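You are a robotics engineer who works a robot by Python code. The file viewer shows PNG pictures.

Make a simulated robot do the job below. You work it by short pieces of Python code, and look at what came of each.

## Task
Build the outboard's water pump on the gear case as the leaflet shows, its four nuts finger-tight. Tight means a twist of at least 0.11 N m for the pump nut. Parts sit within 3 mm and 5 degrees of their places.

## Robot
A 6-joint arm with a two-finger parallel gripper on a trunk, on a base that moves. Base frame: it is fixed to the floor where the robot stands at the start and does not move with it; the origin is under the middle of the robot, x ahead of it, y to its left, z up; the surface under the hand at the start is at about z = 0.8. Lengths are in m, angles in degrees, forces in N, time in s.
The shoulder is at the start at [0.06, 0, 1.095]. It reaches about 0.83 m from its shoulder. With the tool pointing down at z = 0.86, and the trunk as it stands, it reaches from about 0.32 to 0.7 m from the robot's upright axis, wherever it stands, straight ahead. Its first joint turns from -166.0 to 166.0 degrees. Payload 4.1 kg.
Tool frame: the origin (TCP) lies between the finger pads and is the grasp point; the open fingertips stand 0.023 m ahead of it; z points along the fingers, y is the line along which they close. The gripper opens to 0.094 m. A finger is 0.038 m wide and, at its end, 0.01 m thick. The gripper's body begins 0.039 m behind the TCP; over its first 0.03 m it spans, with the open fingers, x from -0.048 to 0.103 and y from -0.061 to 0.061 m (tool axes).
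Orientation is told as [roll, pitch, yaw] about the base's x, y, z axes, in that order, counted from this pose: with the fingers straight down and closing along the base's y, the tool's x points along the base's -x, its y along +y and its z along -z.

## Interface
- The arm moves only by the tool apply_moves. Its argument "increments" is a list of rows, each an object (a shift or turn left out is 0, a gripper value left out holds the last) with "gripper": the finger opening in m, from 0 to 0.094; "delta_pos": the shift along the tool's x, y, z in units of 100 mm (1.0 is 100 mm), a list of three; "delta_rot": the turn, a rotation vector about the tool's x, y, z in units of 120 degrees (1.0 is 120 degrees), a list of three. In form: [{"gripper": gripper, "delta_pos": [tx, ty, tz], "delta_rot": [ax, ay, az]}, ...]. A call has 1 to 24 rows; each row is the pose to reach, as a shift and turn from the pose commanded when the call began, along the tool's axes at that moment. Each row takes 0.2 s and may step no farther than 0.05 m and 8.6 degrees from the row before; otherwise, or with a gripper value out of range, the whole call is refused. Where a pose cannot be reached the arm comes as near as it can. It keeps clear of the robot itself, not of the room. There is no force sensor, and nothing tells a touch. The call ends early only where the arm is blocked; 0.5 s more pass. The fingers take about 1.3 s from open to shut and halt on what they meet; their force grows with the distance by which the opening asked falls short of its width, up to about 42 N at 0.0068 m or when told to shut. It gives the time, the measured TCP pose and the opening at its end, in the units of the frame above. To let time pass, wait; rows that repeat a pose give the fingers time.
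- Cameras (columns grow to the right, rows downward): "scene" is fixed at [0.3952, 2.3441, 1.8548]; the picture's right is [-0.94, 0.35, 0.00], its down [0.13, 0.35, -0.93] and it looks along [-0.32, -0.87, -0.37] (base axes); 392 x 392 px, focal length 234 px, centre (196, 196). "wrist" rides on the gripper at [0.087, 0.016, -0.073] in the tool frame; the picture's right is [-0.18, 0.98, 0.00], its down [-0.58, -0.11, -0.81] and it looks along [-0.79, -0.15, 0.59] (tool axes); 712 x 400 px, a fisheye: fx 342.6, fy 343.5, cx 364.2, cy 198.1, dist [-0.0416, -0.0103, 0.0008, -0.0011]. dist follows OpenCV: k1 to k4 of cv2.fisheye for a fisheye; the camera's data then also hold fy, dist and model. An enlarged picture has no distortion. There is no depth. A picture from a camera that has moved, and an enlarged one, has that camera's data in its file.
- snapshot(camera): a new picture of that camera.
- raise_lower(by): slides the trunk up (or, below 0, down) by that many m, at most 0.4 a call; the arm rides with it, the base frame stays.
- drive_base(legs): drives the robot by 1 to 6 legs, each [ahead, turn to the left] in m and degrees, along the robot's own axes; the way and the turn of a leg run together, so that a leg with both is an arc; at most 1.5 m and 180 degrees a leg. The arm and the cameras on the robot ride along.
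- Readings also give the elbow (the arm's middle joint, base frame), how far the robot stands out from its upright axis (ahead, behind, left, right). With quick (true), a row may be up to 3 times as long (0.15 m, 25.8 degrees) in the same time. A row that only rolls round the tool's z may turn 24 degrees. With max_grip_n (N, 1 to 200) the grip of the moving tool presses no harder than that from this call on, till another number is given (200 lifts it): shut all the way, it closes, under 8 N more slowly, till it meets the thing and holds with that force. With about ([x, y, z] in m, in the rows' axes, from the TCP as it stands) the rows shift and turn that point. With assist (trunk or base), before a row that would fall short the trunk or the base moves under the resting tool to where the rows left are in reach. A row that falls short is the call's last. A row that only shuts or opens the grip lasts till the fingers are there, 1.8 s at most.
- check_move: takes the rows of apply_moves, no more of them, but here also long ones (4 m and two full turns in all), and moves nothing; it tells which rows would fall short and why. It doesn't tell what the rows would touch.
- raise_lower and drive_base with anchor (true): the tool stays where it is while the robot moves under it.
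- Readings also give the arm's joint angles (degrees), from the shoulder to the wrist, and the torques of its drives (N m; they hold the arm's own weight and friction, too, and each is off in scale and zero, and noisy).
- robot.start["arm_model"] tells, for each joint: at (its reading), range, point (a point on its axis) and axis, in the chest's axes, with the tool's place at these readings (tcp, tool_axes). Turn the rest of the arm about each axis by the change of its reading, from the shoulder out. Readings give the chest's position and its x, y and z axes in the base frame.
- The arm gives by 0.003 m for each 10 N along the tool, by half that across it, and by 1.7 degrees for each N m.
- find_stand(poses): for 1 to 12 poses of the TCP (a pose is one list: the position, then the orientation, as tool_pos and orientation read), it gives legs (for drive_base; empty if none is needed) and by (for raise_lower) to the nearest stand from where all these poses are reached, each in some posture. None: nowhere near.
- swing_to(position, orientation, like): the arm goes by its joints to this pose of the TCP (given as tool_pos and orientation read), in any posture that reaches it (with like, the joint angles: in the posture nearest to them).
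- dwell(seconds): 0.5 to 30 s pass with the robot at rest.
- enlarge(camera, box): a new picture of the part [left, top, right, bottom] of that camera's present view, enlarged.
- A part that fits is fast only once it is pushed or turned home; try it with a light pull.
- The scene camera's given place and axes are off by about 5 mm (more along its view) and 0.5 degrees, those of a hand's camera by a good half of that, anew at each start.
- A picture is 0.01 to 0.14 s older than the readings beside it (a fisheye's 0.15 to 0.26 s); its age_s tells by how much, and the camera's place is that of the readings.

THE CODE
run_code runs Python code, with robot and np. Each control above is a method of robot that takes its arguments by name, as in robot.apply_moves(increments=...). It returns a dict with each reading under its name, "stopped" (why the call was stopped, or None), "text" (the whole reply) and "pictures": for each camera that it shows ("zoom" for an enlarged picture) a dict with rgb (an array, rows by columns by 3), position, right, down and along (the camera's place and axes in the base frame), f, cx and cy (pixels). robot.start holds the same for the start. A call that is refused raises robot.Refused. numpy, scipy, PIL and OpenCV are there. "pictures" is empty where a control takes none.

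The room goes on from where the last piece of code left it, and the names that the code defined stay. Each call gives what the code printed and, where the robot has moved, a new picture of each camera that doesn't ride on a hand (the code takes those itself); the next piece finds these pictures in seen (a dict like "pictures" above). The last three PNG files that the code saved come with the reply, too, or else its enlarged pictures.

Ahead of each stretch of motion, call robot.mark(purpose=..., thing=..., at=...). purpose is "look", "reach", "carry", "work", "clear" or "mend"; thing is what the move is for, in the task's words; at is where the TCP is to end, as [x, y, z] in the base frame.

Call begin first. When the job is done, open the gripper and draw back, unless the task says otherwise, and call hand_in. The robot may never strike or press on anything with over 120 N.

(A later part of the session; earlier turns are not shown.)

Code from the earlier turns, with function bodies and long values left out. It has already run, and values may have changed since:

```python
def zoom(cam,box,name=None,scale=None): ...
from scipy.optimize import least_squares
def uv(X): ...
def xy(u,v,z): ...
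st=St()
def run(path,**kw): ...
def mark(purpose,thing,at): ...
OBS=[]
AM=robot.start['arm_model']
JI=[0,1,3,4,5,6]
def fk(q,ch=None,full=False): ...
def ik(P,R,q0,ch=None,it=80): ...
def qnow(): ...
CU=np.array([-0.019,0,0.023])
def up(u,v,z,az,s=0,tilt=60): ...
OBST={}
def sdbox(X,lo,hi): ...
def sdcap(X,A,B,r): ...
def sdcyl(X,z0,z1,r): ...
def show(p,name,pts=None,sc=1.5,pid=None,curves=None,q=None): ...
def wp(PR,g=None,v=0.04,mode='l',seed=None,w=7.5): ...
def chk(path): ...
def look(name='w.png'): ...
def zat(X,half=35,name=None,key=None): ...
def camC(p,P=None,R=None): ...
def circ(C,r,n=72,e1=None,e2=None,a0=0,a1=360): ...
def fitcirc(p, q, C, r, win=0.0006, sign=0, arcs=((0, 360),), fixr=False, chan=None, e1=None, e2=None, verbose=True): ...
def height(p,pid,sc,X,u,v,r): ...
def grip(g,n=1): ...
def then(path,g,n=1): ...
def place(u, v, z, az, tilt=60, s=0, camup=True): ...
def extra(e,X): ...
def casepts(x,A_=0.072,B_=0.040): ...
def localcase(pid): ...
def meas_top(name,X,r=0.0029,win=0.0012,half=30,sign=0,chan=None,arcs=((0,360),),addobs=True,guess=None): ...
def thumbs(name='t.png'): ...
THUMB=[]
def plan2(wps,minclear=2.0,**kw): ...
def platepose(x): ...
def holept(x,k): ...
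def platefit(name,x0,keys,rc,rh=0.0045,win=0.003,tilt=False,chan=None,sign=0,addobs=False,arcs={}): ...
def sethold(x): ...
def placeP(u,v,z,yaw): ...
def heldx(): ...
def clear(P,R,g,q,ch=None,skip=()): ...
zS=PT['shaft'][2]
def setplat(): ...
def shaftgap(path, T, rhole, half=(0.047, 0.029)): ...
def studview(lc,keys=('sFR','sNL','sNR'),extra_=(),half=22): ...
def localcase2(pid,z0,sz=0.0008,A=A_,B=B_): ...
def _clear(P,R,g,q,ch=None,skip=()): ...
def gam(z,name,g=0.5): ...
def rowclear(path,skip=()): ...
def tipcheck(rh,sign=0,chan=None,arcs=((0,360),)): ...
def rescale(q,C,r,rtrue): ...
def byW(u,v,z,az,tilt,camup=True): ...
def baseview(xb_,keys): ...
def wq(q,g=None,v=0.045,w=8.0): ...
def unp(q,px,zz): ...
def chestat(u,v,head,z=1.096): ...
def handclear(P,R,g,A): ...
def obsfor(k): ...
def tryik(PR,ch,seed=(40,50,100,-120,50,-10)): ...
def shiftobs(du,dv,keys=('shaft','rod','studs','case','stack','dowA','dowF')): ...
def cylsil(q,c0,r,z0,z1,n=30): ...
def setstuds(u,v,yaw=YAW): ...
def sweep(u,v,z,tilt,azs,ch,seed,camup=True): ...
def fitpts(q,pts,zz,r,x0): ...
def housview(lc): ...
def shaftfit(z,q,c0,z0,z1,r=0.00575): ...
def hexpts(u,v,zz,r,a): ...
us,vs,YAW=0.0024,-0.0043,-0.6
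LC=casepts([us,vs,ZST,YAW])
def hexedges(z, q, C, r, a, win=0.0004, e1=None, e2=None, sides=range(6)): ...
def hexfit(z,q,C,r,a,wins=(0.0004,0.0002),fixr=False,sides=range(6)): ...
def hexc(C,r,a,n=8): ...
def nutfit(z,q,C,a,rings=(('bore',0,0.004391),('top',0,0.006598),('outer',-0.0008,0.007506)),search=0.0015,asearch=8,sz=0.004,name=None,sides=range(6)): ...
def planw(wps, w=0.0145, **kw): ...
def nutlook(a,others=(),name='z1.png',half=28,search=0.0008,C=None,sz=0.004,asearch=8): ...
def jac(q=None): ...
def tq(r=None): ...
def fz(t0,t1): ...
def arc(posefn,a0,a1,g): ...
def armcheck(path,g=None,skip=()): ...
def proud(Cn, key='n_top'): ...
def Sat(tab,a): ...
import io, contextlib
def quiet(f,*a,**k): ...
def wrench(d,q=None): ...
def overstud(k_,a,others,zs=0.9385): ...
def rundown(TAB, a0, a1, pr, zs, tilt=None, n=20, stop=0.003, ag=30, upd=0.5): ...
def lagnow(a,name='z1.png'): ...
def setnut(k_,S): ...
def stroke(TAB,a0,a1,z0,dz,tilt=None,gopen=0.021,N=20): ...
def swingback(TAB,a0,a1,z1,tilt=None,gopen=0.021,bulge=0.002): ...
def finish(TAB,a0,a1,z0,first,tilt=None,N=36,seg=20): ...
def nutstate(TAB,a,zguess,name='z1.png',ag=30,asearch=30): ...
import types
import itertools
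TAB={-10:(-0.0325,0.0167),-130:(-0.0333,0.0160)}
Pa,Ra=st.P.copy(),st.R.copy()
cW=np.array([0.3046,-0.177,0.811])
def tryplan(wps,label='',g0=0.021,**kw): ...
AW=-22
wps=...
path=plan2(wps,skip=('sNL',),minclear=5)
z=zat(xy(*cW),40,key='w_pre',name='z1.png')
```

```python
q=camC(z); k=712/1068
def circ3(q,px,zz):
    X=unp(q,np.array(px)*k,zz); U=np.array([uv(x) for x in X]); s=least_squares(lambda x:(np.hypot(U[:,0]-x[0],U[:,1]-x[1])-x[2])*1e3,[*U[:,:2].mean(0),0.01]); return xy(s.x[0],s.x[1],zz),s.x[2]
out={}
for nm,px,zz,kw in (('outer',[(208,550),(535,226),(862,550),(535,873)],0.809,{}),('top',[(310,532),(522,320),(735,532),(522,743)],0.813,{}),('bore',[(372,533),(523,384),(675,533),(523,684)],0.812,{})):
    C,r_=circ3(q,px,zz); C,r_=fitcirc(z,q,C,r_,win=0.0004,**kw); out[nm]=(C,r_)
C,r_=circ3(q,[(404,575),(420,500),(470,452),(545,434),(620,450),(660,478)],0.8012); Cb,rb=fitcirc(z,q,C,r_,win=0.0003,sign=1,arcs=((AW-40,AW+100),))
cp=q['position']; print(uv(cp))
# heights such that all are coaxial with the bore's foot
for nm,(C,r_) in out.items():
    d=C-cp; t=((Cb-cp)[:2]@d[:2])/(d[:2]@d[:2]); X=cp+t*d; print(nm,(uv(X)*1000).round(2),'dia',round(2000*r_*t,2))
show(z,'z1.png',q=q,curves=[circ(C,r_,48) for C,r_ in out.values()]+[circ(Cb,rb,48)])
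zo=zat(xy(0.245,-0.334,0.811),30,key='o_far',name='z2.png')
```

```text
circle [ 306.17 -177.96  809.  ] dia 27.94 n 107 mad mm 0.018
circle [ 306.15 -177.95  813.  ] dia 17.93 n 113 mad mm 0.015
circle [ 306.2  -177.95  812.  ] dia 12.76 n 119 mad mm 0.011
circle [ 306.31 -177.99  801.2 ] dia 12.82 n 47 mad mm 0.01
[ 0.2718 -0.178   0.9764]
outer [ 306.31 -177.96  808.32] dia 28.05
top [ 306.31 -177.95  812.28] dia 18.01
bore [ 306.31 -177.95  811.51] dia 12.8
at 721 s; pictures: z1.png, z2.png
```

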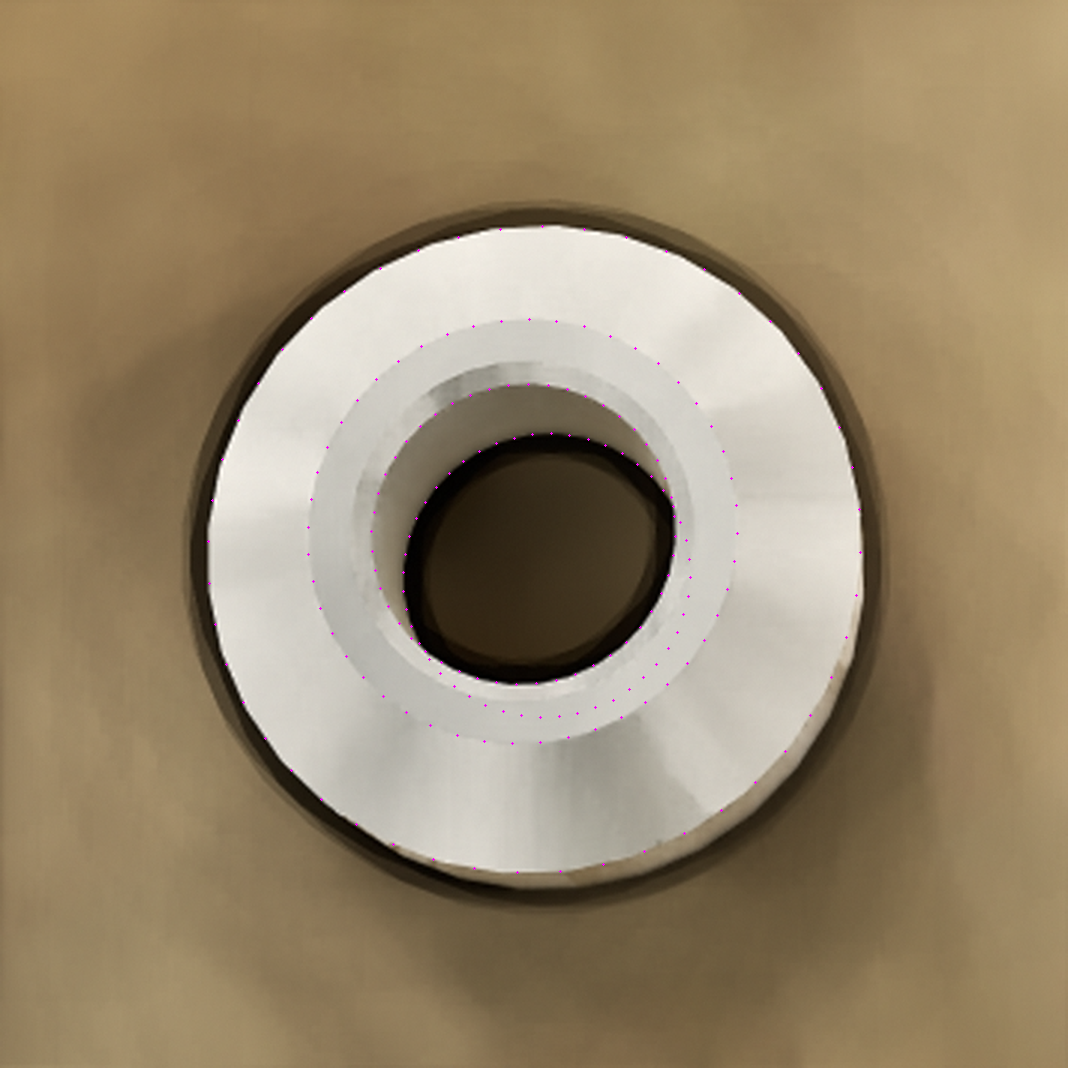

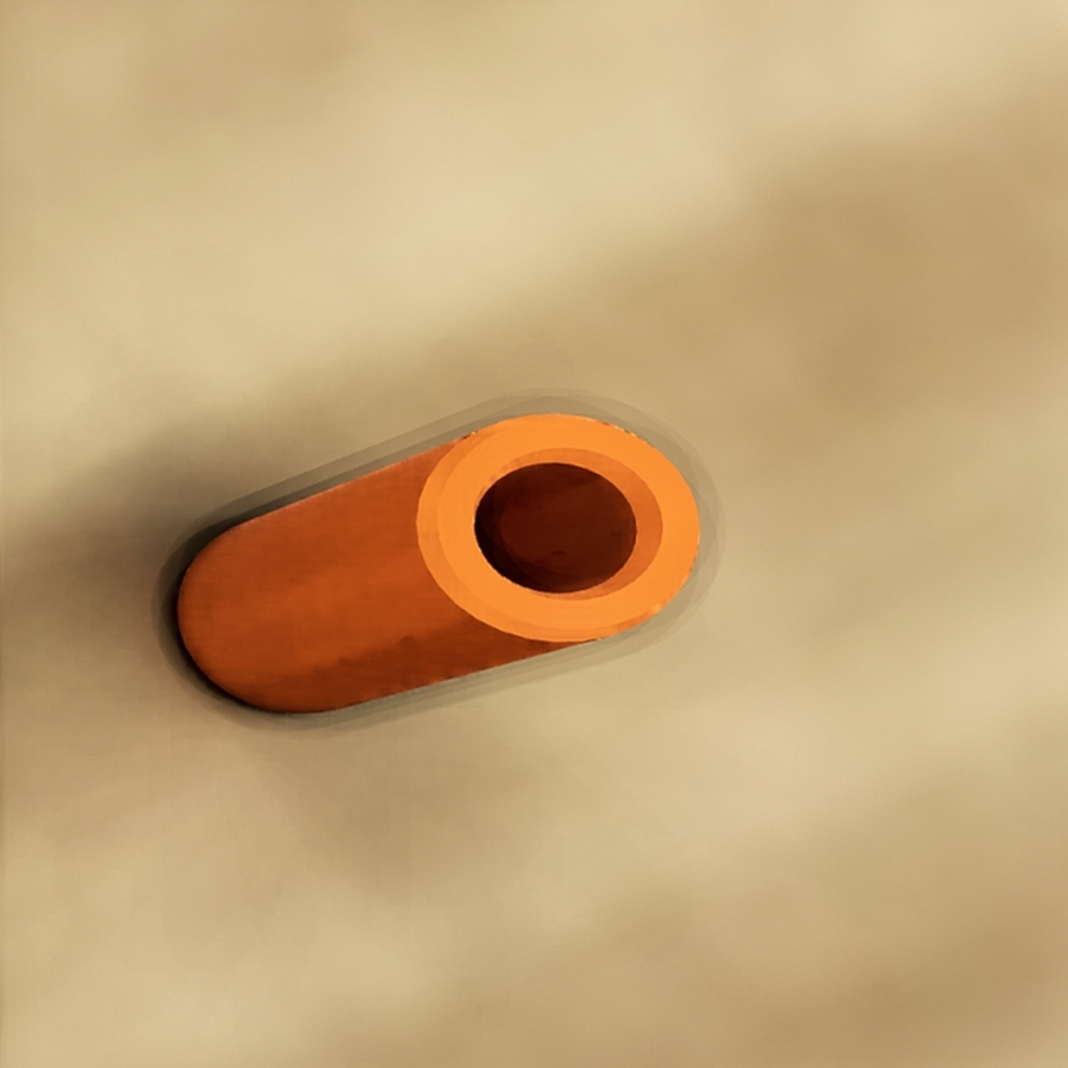

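```python
qo=camC(zo)
Co,ro=circ3(qo,[(417,520),(545,415),(698,535),(575,641),(460,610),(650,450)],0.8195); Co,ro=fitcirc(zo,qo,Co,ro,win=0.0004,arcs=((170,370),))
Cob,rob=circ3(qo,[(178,610),(195,560),(235,527),(200,670),(250,705),(300,713)],0.8005); print('foot',(uv(Cob)*1000).round(1),rob*2000)
cW=np.array([0.3063,-0.17795,0.8122])
path=plan2([wp(up(cW[0],cW[1],0.815,AW,-0.001,60),g=0.040,v=0.012),wp(up(cW[0],cW[1],0.8029,AW,-0.001,60),g=0.040,v=0.008)],skip=('white',))
mark('reach','white ring',path[-1][0]); r=run(then(path,0.024),max_grip_n=25)
look('w.png'); z=zat(xy(*cW),40,key='w_grip'); q=camC(z)
Ct,rt=fitcirc(z,q,xy(*cW),0.009,win=0.0009,arcs=((AW-40,AW+220),)); Cbo,rbo=fitcirc(z,q,Ct-[0,0,0.0008],0.0064,win=0.0003)
show(z,'z1.png',q=q,curves=[circ(Ct,rt,48),circ(Cbo,rbo,48),circ(Ct-[0,0,0.004],0.014,60),circ(Ct-[0,0,0.0111],0.0064,48)])
```

```text
circle [ 246.95 -337.39  819.5 ] dia 17.33 n 62 mad mm 0.043
foot [ 247.  -336.4  800.5] 17.379404160038188
5 rows; end q [  13.   75.   61. -120.   26.  -44.] range [  13.   71.   61. -120.   26.  -45.] [  13.   75.   65. -118.   26.  -44.]
  clear [('tip', 'bench', 5.1, 4), ('bump', 'bench', 11.0, 4), ('body', 'bench', 25.5, 4), ('wrist', 'case', 55.0, 4), ('elbow', 'shaft', 61.3, 4)]
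t 723.3 uv [ 0.2963 -0.1733  0.83  ] err mm [-1.3  1.1 -0.9] deg [ 0.22 -0.06  0.01] w 0.0271 stop None
  q [13.2, 75.2, 0.0, 61.7, -120.0, 26.4, -43.0] tq [-0.27, -24.15, 0.12, -5.8, -0.24, 0.69, -0.01] chest [0.0531, -0.0919, 1.0953]
pid 218 cam-based tool minus cmd mm [-0.5  1.4 -1.5] deg [ 0.19 -0.02 -0.11]
circle [ 306.8  -177.92  812.2 ] dia 18.07 n 85 mad mm 0.016
circle [ 306.81 -177.91  811.4 ] dia 12.84 n 110 mad mm 0.012
at 723 s; pictures: scene, w.png, z1.png
```

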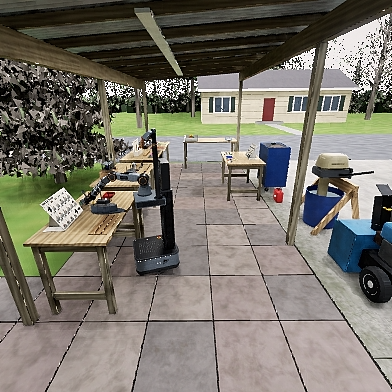

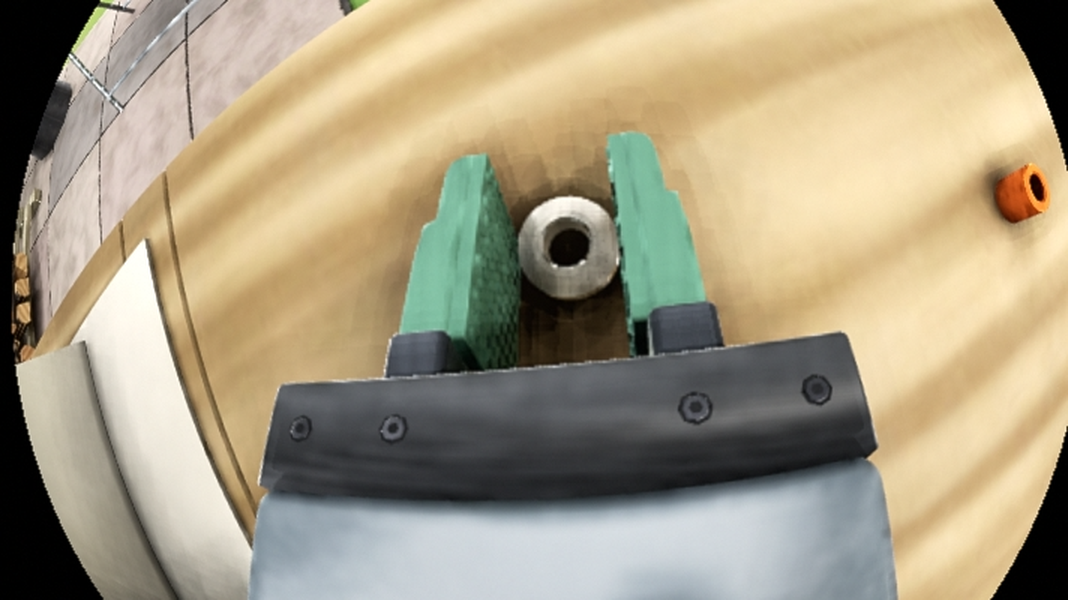

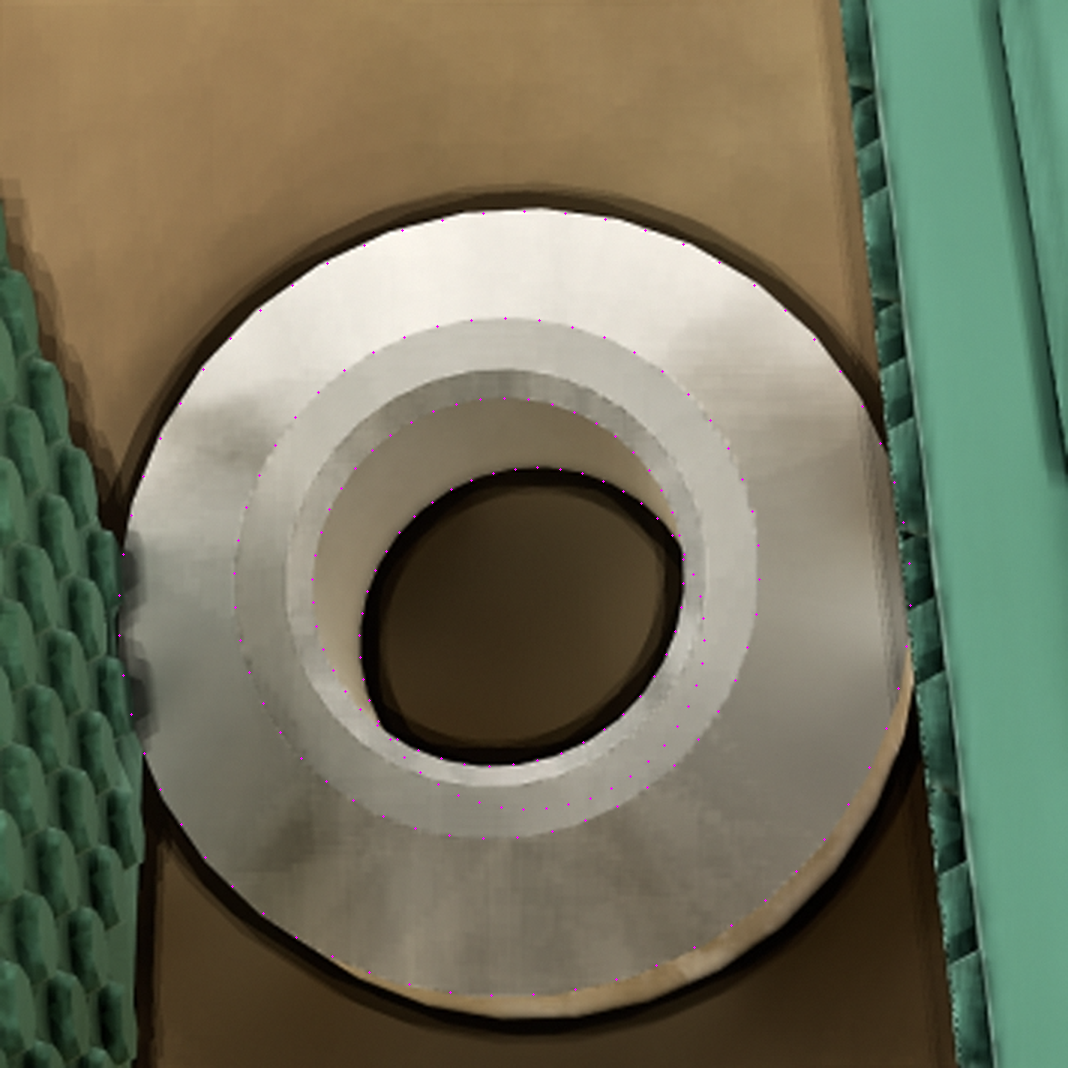

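```python
OBST.pop('white',None); cW2=np.array([0.3067,-0.17792,0.8126]); sethold(np.r_[cW2,AW,0,0]); st.box=((-0.014,-0.014,-0.012),(0.014,0.014,0)); st.boxskip=()
print(us,vs,zS)
for a in (0,-10,-20,-30,-40):
    for zz in (1.081,1.0,0.9385):
        P,R=placeP(us,vs,zz,a); q_,e=ik(P,R,np.array([-14,20,130,-120,45,-20.]),None,200); print(a,zz,q_.round(0),round(e*1000,1),[c for c in _clear(P,R,0.036,q_)][:4])
```

```text
0.0024 -0.0043 1.063165367954914
0 1.081 [ -14.    0.  136. -112.   30.  -48.] 0.0 [(14.8, 'tip', 'shaft'), (27.6, 'finger', 'shaft'), (51.4, 'block', 'shaft'), (60.8, 'bump', 'shaft')]
0 1.0 [ -14.   14.  139. -133.   39.  -23.] 0.0 [(11.8, 'finger', 'shaft'), (11.8, 'tip', 'shaft'), (22.5, 'block', 'shaft'), (24.6, 'body', 'shaft')]
0 0.9385 [ -14.   26.  138. -141.   47.  -11.] 0.0 [(2.1, 'tip', 'hous'), (7.3, 'finger', 'sNL'), (8.0, 'bump', 'hous'), (11.9, 'camera', 'shaft')]
-10 1.081 [-18.   3. 133. -98.  39. -53.] 0.0 [(14.8, 'tip', 'shaft'), (27.6, 'finger', 'shaft'), (51.4, 'block', 'shaft'), (60.8, 'bump', 'shaft')]
-10 1.0 [ -18.   16.  135. -115.   43.  -30.] 0.0 [(11.8, 'finger', 'shaft'), (11.8, 'tip', 'shaft'), (22.5, 'block', 'shaft'), (24.6, 'body', 'shaft')]
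-10 0.9385 [ -18.   27.  135. -124.   49.  -17.] 0.0 [(2.1, 'tip', 'hous'), (5.6, 'finger', 'sNR'), (8.0, 'bump', 'hous'), (11.9, 'camera', 'shaft')]
-20 1.081 [-21.   7. 128. -87.  48. -55.] 0.0 [(14.8, 'tip', 'shaft'), (27.6, 'finger', 'shaft'), (51.4, 'block', 'shaft'), (60.8, 'bump', 'shaft')]
-20 1.0 [ -21.   19.  131. -100.   49.  -35.] 0.0 [(11.8, 'finger', 'shaft'), (11.8, 'tip', 'shaft'), (22.5, 'block', 'shaft'), (24.6, 'body', 'shaft')]
-20 0.9385 [ -21.   29.  130. -108.   51.  -23.] 0.0 [(2.1, 'tip', 'hous'), (3.2, 'finger', 'sNR'), (8.0, 'bump', 'hous'), (11.9, 'camera', 'shaft')]
-30 1.081 [-23.  11. 123. -78.  57. -55.] 0.0 [(14.8, 'tip', 'shaft'), (27.6, 'finger', 'shaft'), (51.4, 'block', 'shaft'), (60.8, 'bump', 'shaft')]
-30 1.0 [-23.  22. 125. -88.  55. -39.] 0.0 [(11.8, 'finger', 'shaft'), (11.8, 'tip', 'shaft'), (22.5, 'block', 'shaft'), (24.6, 'body', 'shaft')]
-30 0.9385 [-23.  32. 125. -94.  55. -27.] 0.0 [(1.4, 'finger', 'sNR'), (2.1, 'tip', 'hous'), (8.0, 'bump', 'hous'), (11.9, 'camera', 'shaft')]
-40 1.081 [-24.  15. 117. -71.  65. -54.] 0.0 [(14.8, 'tip', 'shaft'), (27.6, 'finger', 'shaft'), (51.4, 'block', 'shaft'), (60.8, 'bump', 'shaft')]
-40 1.0 [-24.  25. 120. -77.  61. -41.] 0.0 [(11.8, 'finger', 'shaft'), (11.8, 'tip', 'shaft'), (22.5, 'block', 'shaft'), (24.6, 'body', 'shaft')]
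-40 0.9385 [-24.  35. 119. -82.  60. -31.] 0.0 [(2.1, 'tip', 'hous'), (4.0, 'finger', 'sNR'), (10.3, 'bump', 'hous'), (11.9, 'camera', 'shaft')]
at 723 s; pictures: none, as the robot has not moved
```

```python
AP=-5
for via in ((0.10,-0.13,1.07,-12),(0.06,-0.10,1.095,-10),(0.05,-0.12,1.09,-10)):
    wps=[wp(placeP(cW2[0]-0.005,cW2[1],0.865,AW),v=0.025),wp(placeP(*via),v=0.043,mode='j',w=7),wp(placeP(us+0.003,vs-0.01,1.096,AP),v=0.035,mode='j'),wp(placeP(us+0.0006,vs+0.0004,1.0805,AP),v=0.01)]
    tryplan(wps,str(via),g0=0.028)
```

```text
Traceback (most recent call last):
  File "code28", line 9, in plan2
    path=_plan2(wps,**{**kw,'quiet':True}); P,R,g,q=kw.get('start') or (st.P,st.R,st.g,qnow()); worst={}; qs=[]
  File "code17", line 7, in plan2
    q,e=ik(P,R,q,ch); Q=[q];T=[0.];G=[g];PP=[P];RR=[R]
        ~~^^^^^^^^^^
  File "code14", line 19, in ik
    p,r,pts,axs=fk(q,ch,True); e=np.r_[P-p,0.2*Rot.from_matrix(R@r.T).as_rotvec()]
                ~~^^^^^^^^^^^
  File "code14", line 13, in fk
    pts.append(t+R@AP[i]); axs.append(R@AX[i]); Ri=rodr(AX[i],np.radians(q[i]-AT[i])); t=t+R@(AP[i]-Ri@AP[i]); R=R@Ri
                   ~~^^^
TypeError: 'int' object is not subscriptable
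at 723 s; pictures: none, as the robot has not moved
```

```python
AP=np.array(AM['point'])[JI]
print('fk vs reading mm',((fk(qnow())[0]-np.array(st.last['tool_pos']))*1000).round(1))
def names(c):
    s=set(c.co_names)
    for x in c.co_consts:
        if isinstance(x,types.CodeType): s|=names(x)
    return s
used=set()
for n,f in list(globals().items()):
    if isinstance(f,types.FunctionType) and f.__code__.co_filename.startswith('code'): used|=names(f.__code__)
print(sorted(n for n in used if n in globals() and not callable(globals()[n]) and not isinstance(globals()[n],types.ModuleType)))
GUARD={n:np.array(globals()[n]).copy() for n in ('R0','AP','AX','AT','LIM','TA','TP','CU','CT','CR','Uu','Vv','HEAD','JI','BITE')}
_run0=run
def run(path,**kw):
    for n,v in GUARD.items(): assert np.array_equal(np.array(globals()[n]),v),n
    return _run0(path,**kw)
HP=-5
for via in ((0.10,-0.13,1.07,-12),(0.06,-0.10,1.095,-10),(0.05,-0.12,1.09,-10)):
    wps=[wp(placeP(cW2[0]-0.005,cW2[1],0.865,AW),v=0.025),wp(placeP(*via),v=0.043,mode='j',w=7),wp(placeP(us+0.003,vs-0.01,1.096,HP),v=0.035,mode='j'),wp(placeP(us+0.0006,vs+0.0004,1.0805,HP),v=0.01)]
    tryplan(wps,str(via),g0=0.028)
```

```text
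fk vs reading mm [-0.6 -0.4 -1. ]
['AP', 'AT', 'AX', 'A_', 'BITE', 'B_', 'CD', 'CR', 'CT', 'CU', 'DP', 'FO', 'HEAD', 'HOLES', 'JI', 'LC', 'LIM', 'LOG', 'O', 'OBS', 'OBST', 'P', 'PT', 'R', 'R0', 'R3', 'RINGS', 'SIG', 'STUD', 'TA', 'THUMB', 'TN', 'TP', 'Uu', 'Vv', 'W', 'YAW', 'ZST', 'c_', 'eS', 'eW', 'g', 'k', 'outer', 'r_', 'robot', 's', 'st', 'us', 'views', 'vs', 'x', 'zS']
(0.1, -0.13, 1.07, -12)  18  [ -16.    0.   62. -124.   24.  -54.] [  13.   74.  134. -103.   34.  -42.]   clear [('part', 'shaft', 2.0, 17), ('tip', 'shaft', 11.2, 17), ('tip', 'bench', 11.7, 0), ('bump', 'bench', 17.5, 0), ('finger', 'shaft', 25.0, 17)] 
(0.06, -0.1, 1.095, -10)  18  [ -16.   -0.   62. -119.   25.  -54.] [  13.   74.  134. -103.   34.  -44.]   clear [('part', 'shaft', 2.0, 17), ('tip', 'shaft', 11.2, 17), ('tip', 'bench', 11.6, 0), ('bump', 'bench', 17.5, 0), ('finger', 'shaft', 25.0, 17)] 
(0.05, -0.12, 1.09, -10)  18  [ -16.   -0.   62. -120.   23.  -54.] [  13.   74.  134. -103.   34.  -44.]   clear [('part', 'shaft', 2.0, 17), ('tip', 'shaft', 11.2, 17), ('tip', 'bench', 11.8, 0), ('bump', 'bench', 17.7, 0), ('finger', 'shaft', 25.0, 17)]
at 723 s; pictures: none, as the robot has not moved
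```

```python
wps=[wp(placeP(cW2[0]-0.005,cW2[1],0.865,AW),v=0.025),wp(placeP(0.06,-0.10,1.095,-10),v=0.04,mode='j',w=7),wp(placeP(us+0.003,vs-0.01,1.096,HP),v=0.03,mode='j'),wp(placeP(us+0.0006,vs+0.0004,1.0808,HP),v=0.01)]
path=planw(wps,w=0.028,minclear=1.9); print('gap',shaftgap(path,0.012,0.0064,(0.014,0.014)))
mark('carry','white ring',path[-1][0]); r=run(path)
look('w.png')
H=st.P+st.R@st.hold; z=zat(H,40,key='w_top'); q=camC(z)
Ct,rt=fitcirc(z,q,H,0.009,win=0.0006,arcs=((HP-40,HP+220),)); Cbo,rbo=fitcirc(z,q,Ct-[0,0,0.0008],0.0064,win=0.0003)
Cs,rs=meas_top('shaft',xy(us,vs,zS),r=0.00446,win=0.002,half=40,arcs=((HP-20,HP+140),)); THUMB.clear()
show(z,'z1.png',q=q,curves=[circ(Ct,rt,48),circ(Cbo,rbo,48),circ(Cs,rs,48),circ(Ct-[0,0,0.0111],0.0064,48)])
```

```text
19 rows; end q [ -16.    2.  134. -104.   34.  -51.] range [ -16.   -0.   62. -119.   25.  -54.] [  13.   74.  134. -103.   34.  -44.]
  clear [('part', 'shaft', 2.3, 18), ('tip', 'shaft', 11.4, 18), ('tip', 'bench', 11.7, 0), ('bump', 'bench', 17.5, 0), ('finger', 'shaft', 25.2, 18)]
gap 5.6
t 727.6 uv [-0.009  -0.004   1.0981] err mm [-2.2 -0.7 -1. ] deg [ 0.05 -0.24  0.12] w 0.0271 stop None
  q [-16.5, 1.5, 0.0, 135.0, -104.9, 34.3, -49.9] tq [-0.42, -9.56, 0.24, -6.24, -0.5, 0.72, 0.0] chest [0.0531, -0.0918, 1.0953]
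pid 219 cam-based tool minus cmd mm [-1.3 -0.6 -0.5] deg [ 0.11 -0.16  0.17]
circle [   3.     -3.91 1080.8 ] dia 18.03 n 85 mad mm 0.017
circle [   3.02   -3.9  1080.  ] dia 12.81 n 105 mad mm 0.014
shaft [   3.95   -3.09 1063.17] dia 10.57 moved [1.55 1.21]
at 728 s; pictures: scene, w.png, z1.png
```

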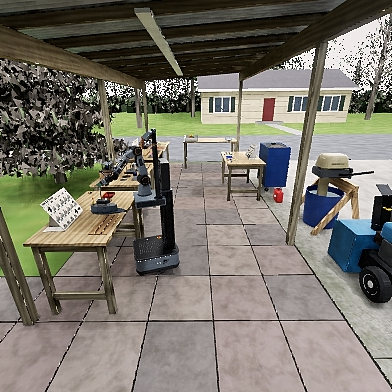

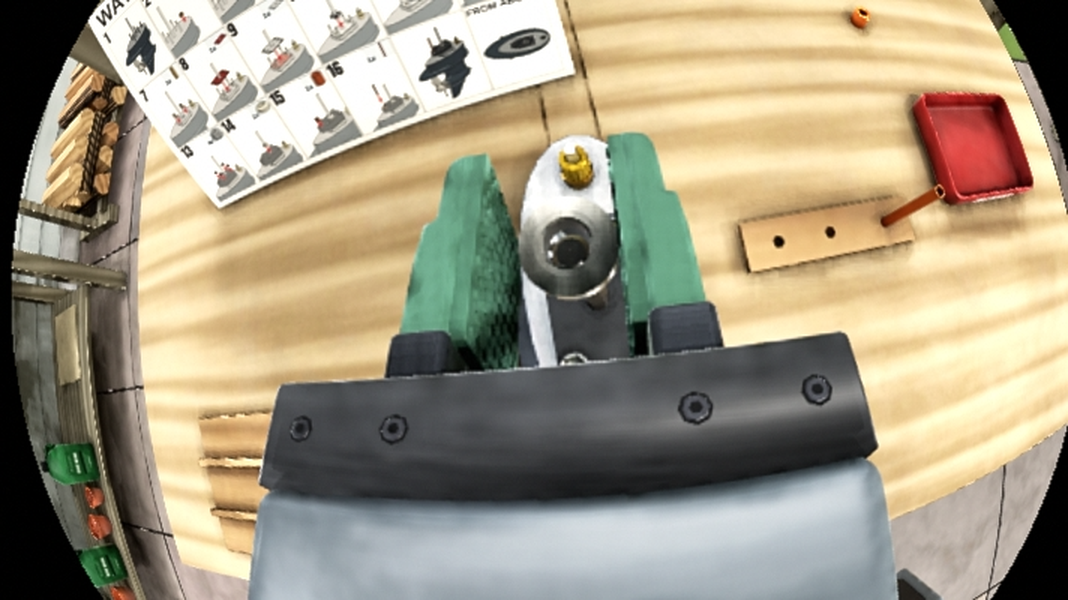

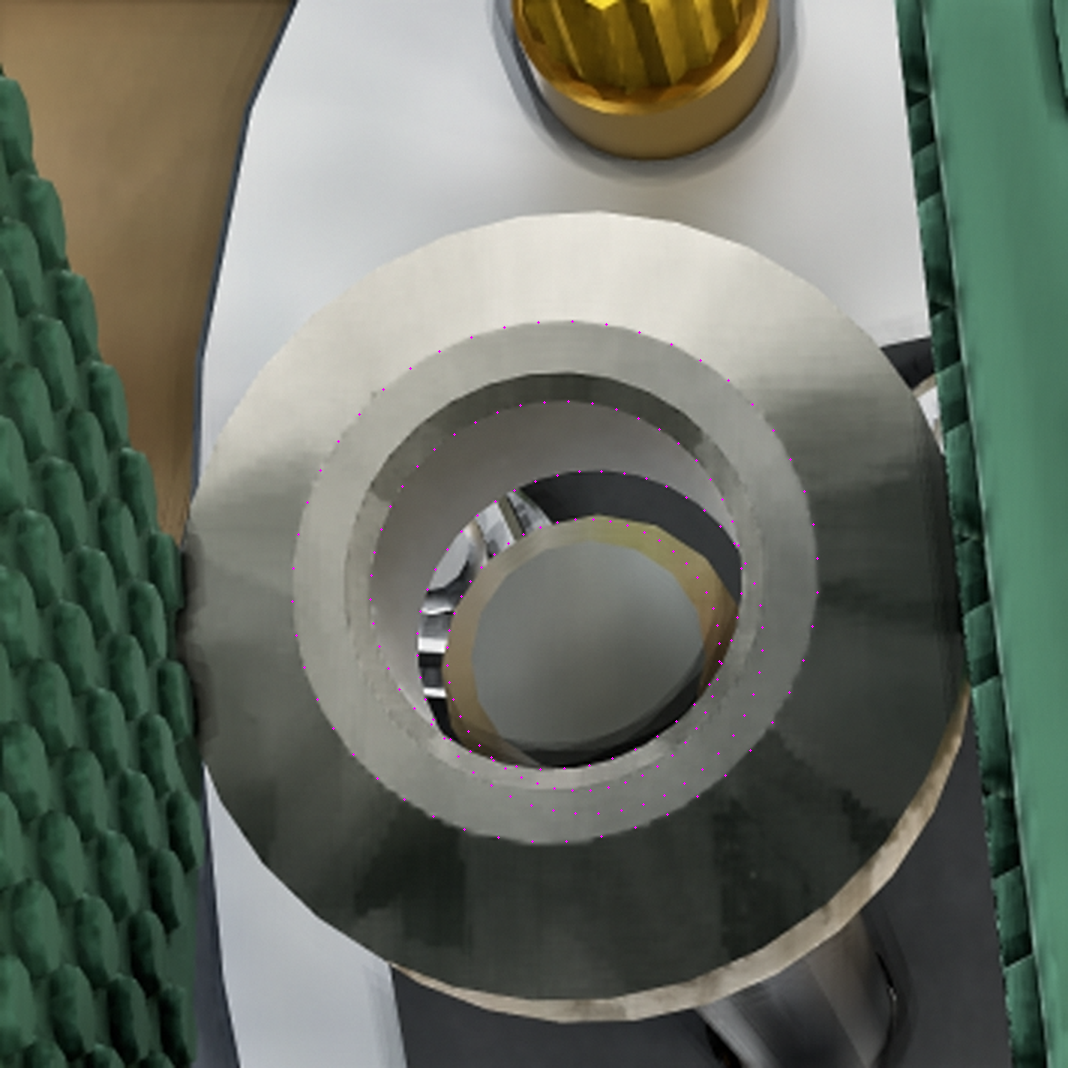

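```python
OBS[:]=[o for o in OBS if not (o[1]==219 and o[2]=='shaft')]
C,r_=circ3(q,[(472,660),(485,605),(520,562),(585,543),(650,560),(692,600),(704,655),(485,712)],1.064)
Cs,rs=fitcirc(z,q,C,r_,win=0.0002,arcs=((HP-90,HP+130),),chan=(1,0,-1))
cp=q['position']; t=0.00446/rs; print('by size',(uv(cp+(Cs-cp)*t)*1000).round(2))
show(z,'z1.png',q=q,curves=[circ(Cs,rs,48)])
```

```text
circle [   3.65   -3.33 1064.  ] dia 8.92 n 73 mad mm 0.021
by size [   3.65   -3.33 1064.01]
at 728 s; pictures: z1.png
```

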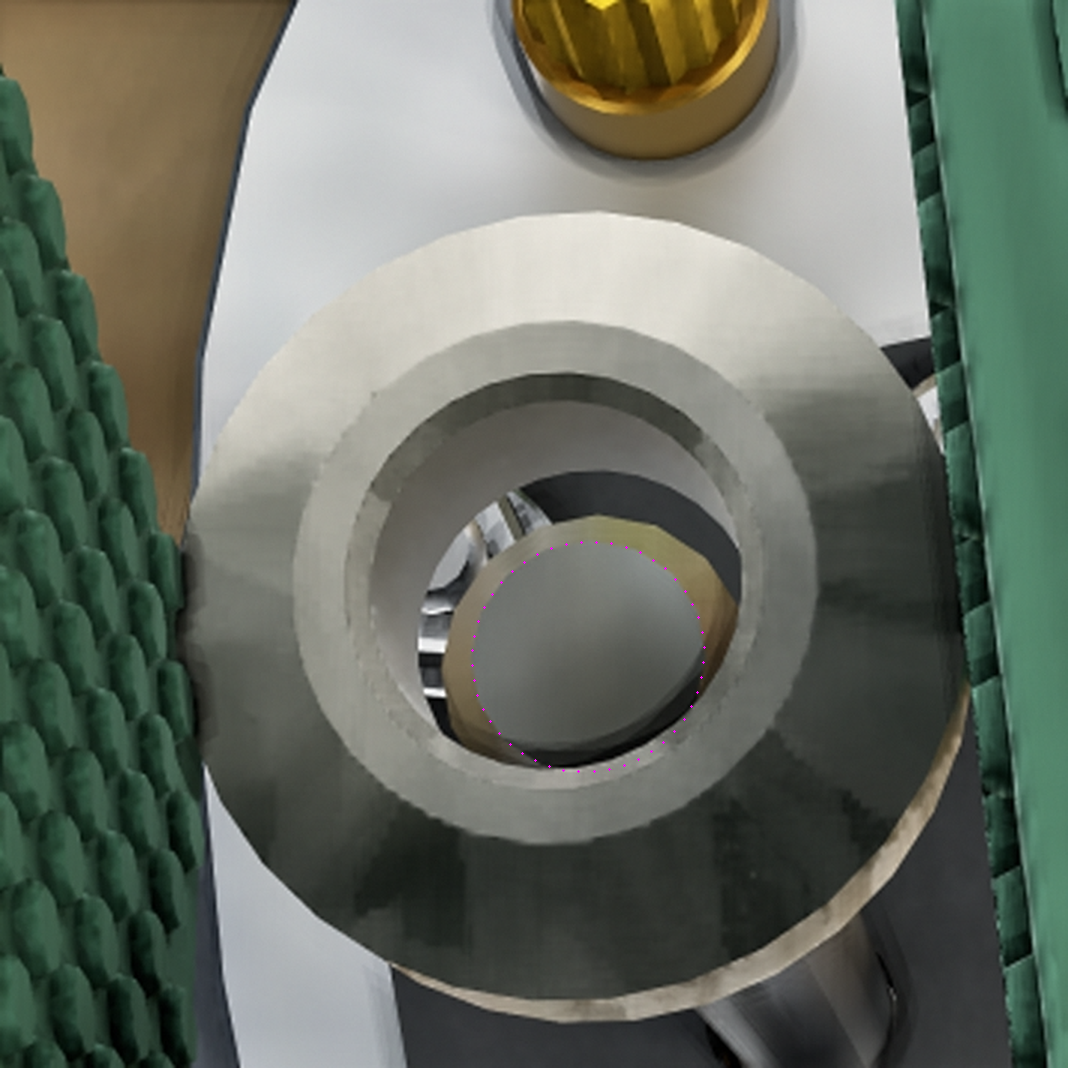

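```python
sethold(np.r_[uv(Ct),HP,0,0]); st.boxskip=('shaft','hous'); t0=tq()
path=planw([wp(placeP(0.0036,-0.0034,1.0775,HP),v=0.004),wp(placeP(0.0036,-0.0034,1.066,HP),v=0.005),wp(placeP(0.0035,-0.0035,0.955,HP),v=0.018),wp(placeP(0.0035,-0.0036,0.9415,HP),v=0.007)],w=0.028)
mark('carry','white ring',path[-1][0]); r=run(path)
look('w.png'); H=st.P+st.R@st.hold; z=zat(H,50,key='w_low'); q=camC(z)
Ct2,rt=fitcirc(z,q,H-[0,0,0.004],0.014,win=0.0006,arcs=((HP+115,HP+245),(HP-65,HP-35),(HP+35,HP+65)))
show(z,'z1.png',q=q,curves=[circ(Ct2,rt,60),circ(H,0.009,48)])
THUMB.clear()
for kk in ('sFL','sFR'): meas_top(kk,xy(*(uv(LC[kk])[:2]+[0.001,0.0008]),0.939),r=0.00293,win=0.002,half=22)
thumbs(); xl=localcase2(st.pid,0.939,0.002)
```

```text
14 rows; end q [ -16.   26.  136. -132.   47.  -15.] range [ -16.    2.  134. -132.   34.  -51.] [ -16.   26.  137. -104.   47.  -15.]
  clear [('tip', 'hous', 5.1, 13), ('tip', 'shaft', 7.2, 3), ('finger', 'shaft', 7.2, 6), ('bump', 'hous', 11.0, 13), ('camera', 'shaft', 12.8, 13)]
t 730.7 uv [-0.0086 -0.0031  0.9582] err mm [-2.3 -0.2 -1.6] deg [ 0.05 -0.24  0.12] w 0.0271 stop None
  q [-16.5, 26.4, 0.0, 136.7, -132.6, 47.7, -14.1] tq [0.17, -13.51, 0.04, -3.56, -0.23, 1.11, 0.01] chest [0.0533, -0.0917, 1.0953]
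pid 220 cam-based tool minus cmd mm [-1.7  0.9 -1.5] deg [ 0.09 -0.17  0.04]
circle [  3.56  -3.58 937.5 ] dia 28.03 n 46 mad mm 0.018
sFL [ 37.84  14.95 939.  ] dia 6.08 moved [-1.77 -1.18]
sFR [ 38.53 -23.72 939.  ] dia 5.9 moved [-0.65  0.15]
local case [  4.37  -4.43 934.49] 0.6 res [-0.9 -2.4  0.8  2.3  6.  -2.3]
at 731 s; pictures: scene, w.png, z1.png, t.png
```

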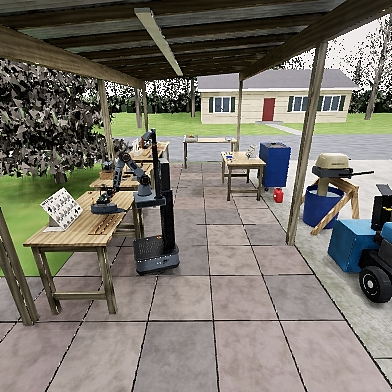

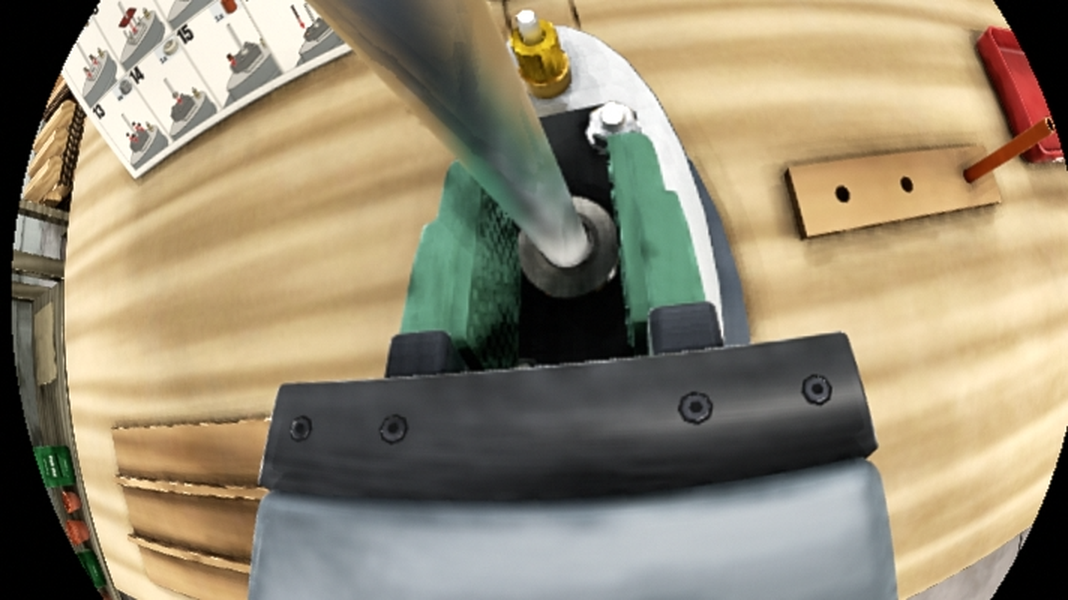

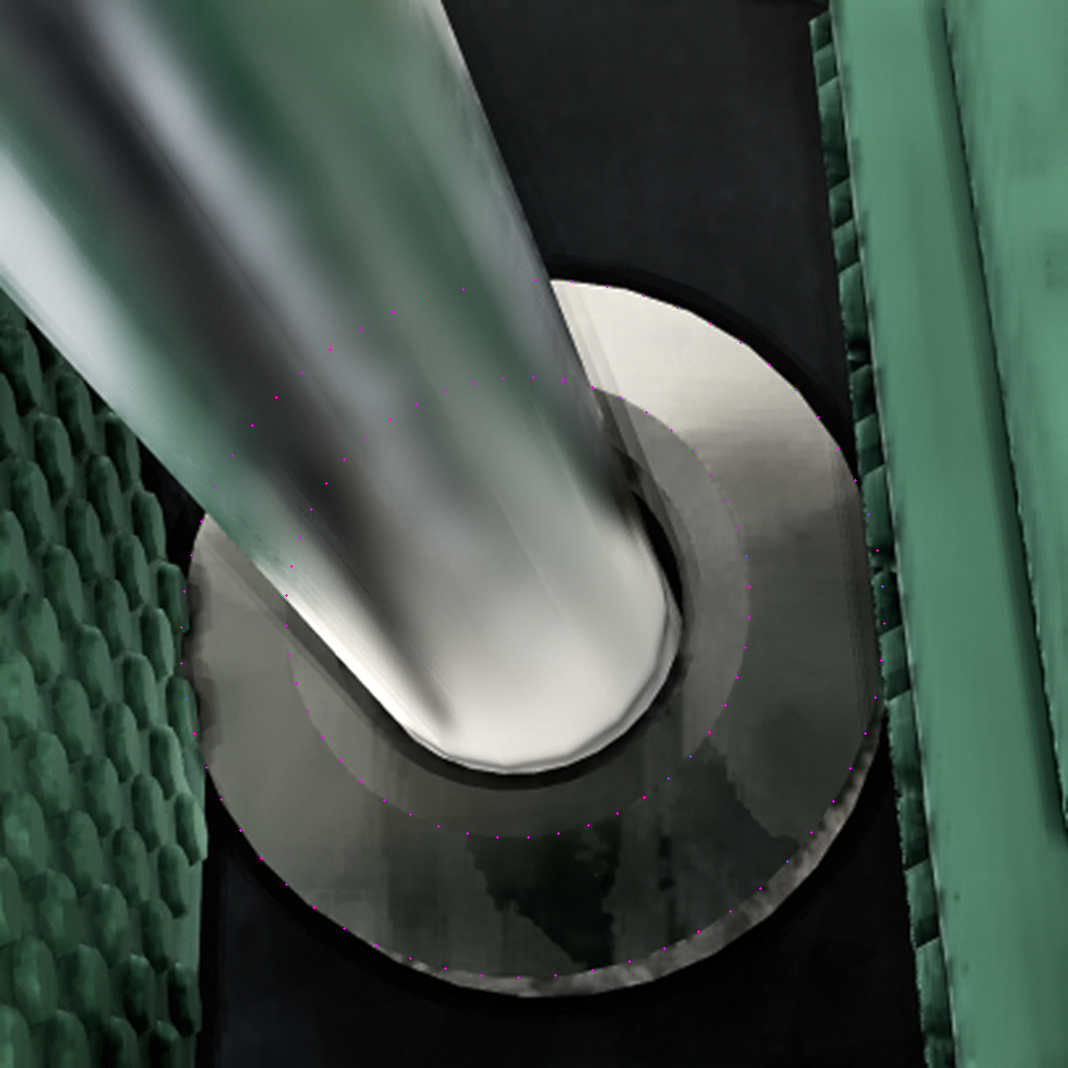

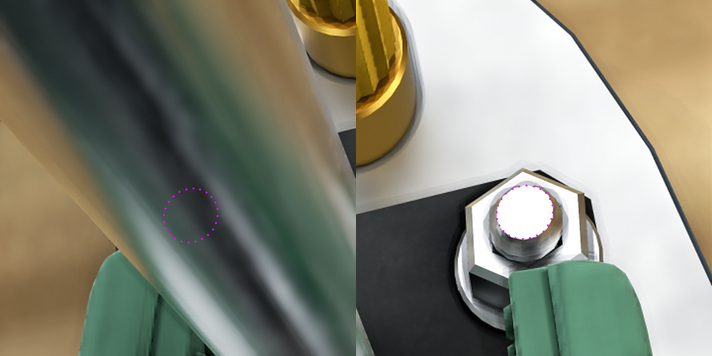

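```python
OBS[:]=[o for o in OBS if not (o[1]==220 and o[2]=='sFL')]
t0=tq(); rd0=np.array(st.last['tool_pos'])
path=planw([wp(placeP(0.0034,-0.0034,0.9372,HP),v=0.0025)],w=0.028,minclear=0)
mark('work','white ring',path[-1][0]); r=run(path)
print('fz',fz(t0,tq()),'moved',((np.array(st.last['tool_pos'])-rd0)*1000).round(1))
look('w.png'); H=st.P+st.R@st.hold; z=zat(H,50,key='w_in'); q=camC(z)
Ct2,rt=fitcirc(z,q,H-[0,0,0.004],0.014,win=0.0006,arcs=((HP+115,HP+245),(HP-65,HP-35),(HP+35,HP+65)))
show(z,'z1.png',q=q,curves=[circ(Ct2,rt,60),circ(H,0.009,48)])
THUMB.clear(); meas_top('sFR',xy(0.039,-0.0237,0.939),r=0.00293,win=0.002,half=22,addobs=False)
zoom('scene',[98,196,110,208],'s.png',2);
```

```text
4 rows; end q [ -16.   27.  136. -132.   48.  -14.] range [ -16.   26.  136. -132.   47.  -15.] [ -16.   27.  136. -132.   48.  -14.]
  clear [('tip', 'hous', 1.0, 3), ('finger', 'sNR', 6.0, 3), ('bump', 'hous', 6.7, 3), ('finger', 'shaft', 7.3, 0), ('camera', 'shaft', 10.2, 3)]
t 731.7 uv [-0.0088 -0.0017  0.955 ] err mm [-2.4  1.1 -0.5] deg [ 0.09 -0.04  0.03] w 0.0271 stop None
  q [-16.5, 27.1, 0.0, 136.6, -133.0, 48.1, -13.5] tq [-0.57, -12.42, 0.1, -3.39, -0.27, 0.89, -0.01] chest [0.0531, -0.0918, 1.0954]
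fz 1.4597354367169757 moved [ 0.3  1.4 -3.2]
pid 221 cam-based tool minus cmd mm [-0.9  0.9  0.6] deg [ 0.11 -0.12  0.17]
circle [  3.45  -3.39 933.2 ] dia 28.04 n 45 mad mm 0.02
sFR [ 38.66 -23.73 939.  ] dia 5.89 moved [-0.34 -0.03]
at 732 s; pictures: scene, w.png, z1.png, s.png
```

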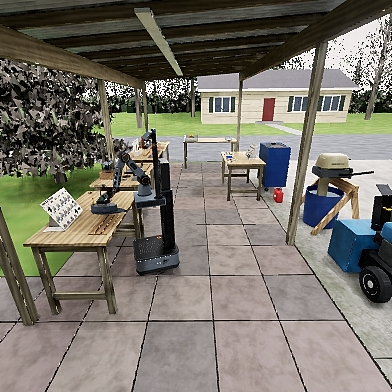

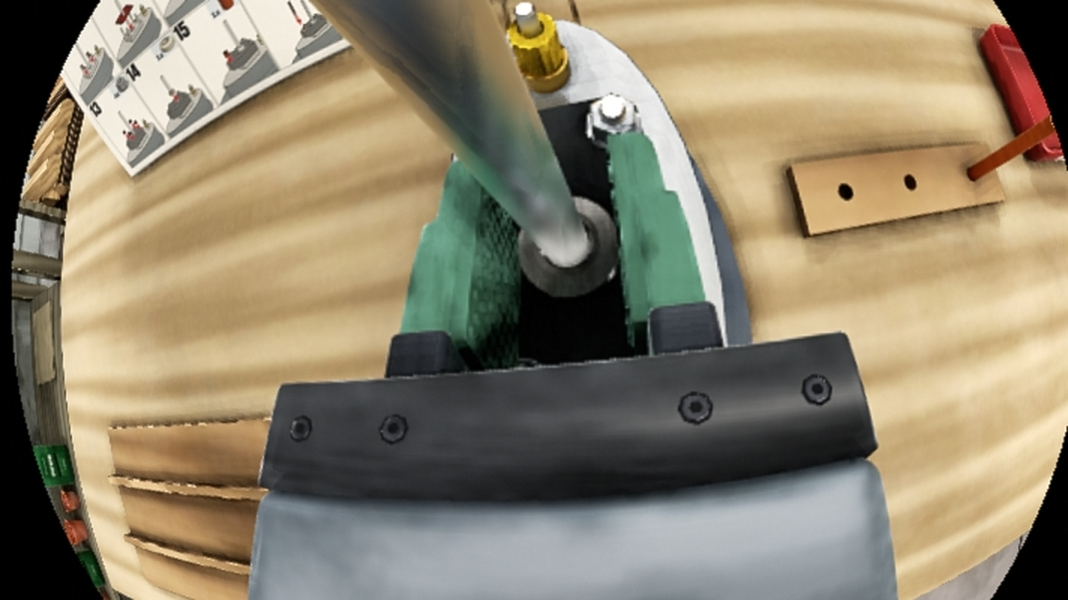

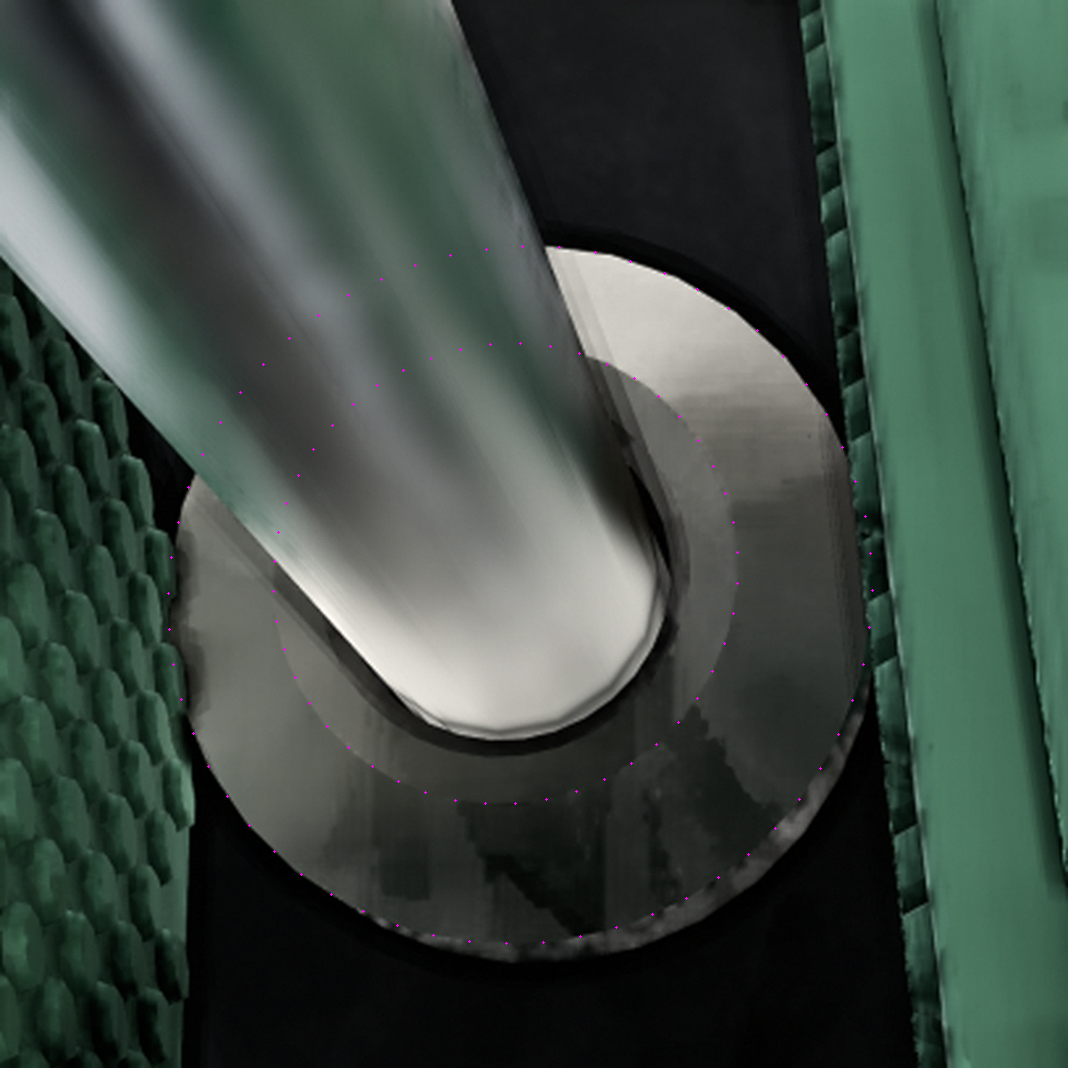

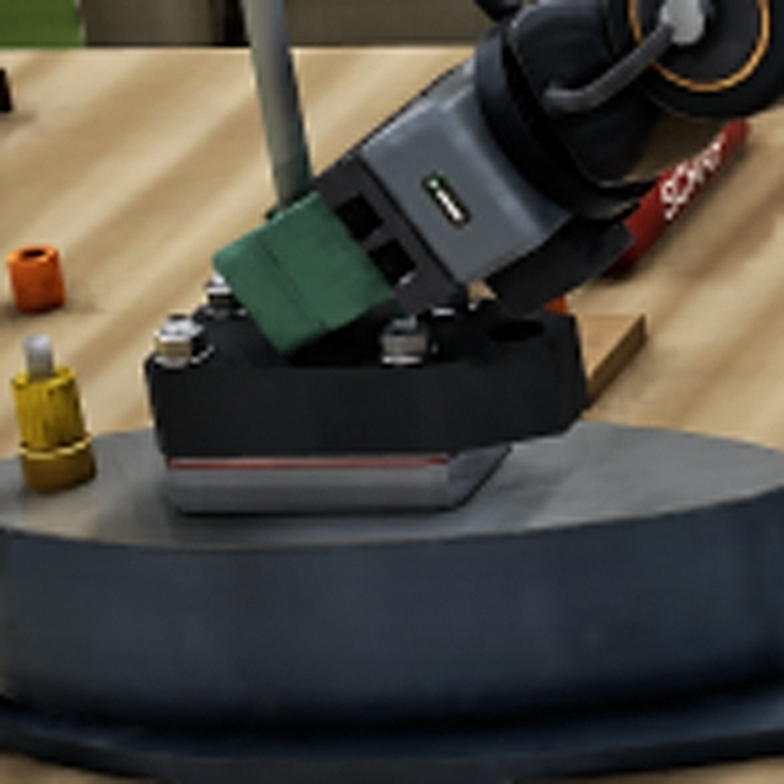

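```python
path=[(*placeP(0.0034,-0.0034,zz,HP),st.g) for zz in (0.9364,0.9355)]
mark('work','white ring',path[-1][0]); r=run(path)
print('fz',fz(t0,tq()),'moved',((np.array(st.last['tool_pos'])-rd0)*1000).round(1))
look('w.png'); H=st.P+st.R@st.hold; z=zat(H,50,key='w_in'); q=camC(z)
Ct2,rt=fitcirc(z,q,H-[0,0,0.004],0.014,win=0.0006,arcs=((HP+115,HP+245),(HP-65,HP-35),(HP+35,HP+65)))
show(z,'z1.png',q=q,curves=[circ(Ct2,rt,60),circ(H,0.009,48)])
THUMB.clear(); meas_top('sFR',xy(0.039,-0.0237,0.939),r=0.00293,win=0.002,half=22,addobs=False);
```

```text
t 732.2 uv [-0.0088 -0.0017  0.9549] err mm [-2.4  1.1  1.1] deg [ 0.14 -0.29  0.19] w 0.0271 stop None
  q [-16.5, 27.2, 0.0, 136.6, -133.0, 48.3, -13.4] tq [-0.78, -10.3, 0.08, -2.15, -0.14, 0.09, 0.06] chest [0.0528, -0.0918, 1.0954]
fz 6.420376233780901 moved [ 0.3  1.4 -3.3]
pid 222 cam-based tool minus cmd mm [-1.8 -0.6  1.4] deg [-0.02 -0.19  0.17]
circle [  3.43  -3.41 931.5 ] dia 28.05 n 44 mad mm 0.019
sFR [ 37.99 -23.77 939.  ] dia 5.84 moved [-1.01 -0.07]
at 732 s; pictures: scene, w.png, z1.png
```

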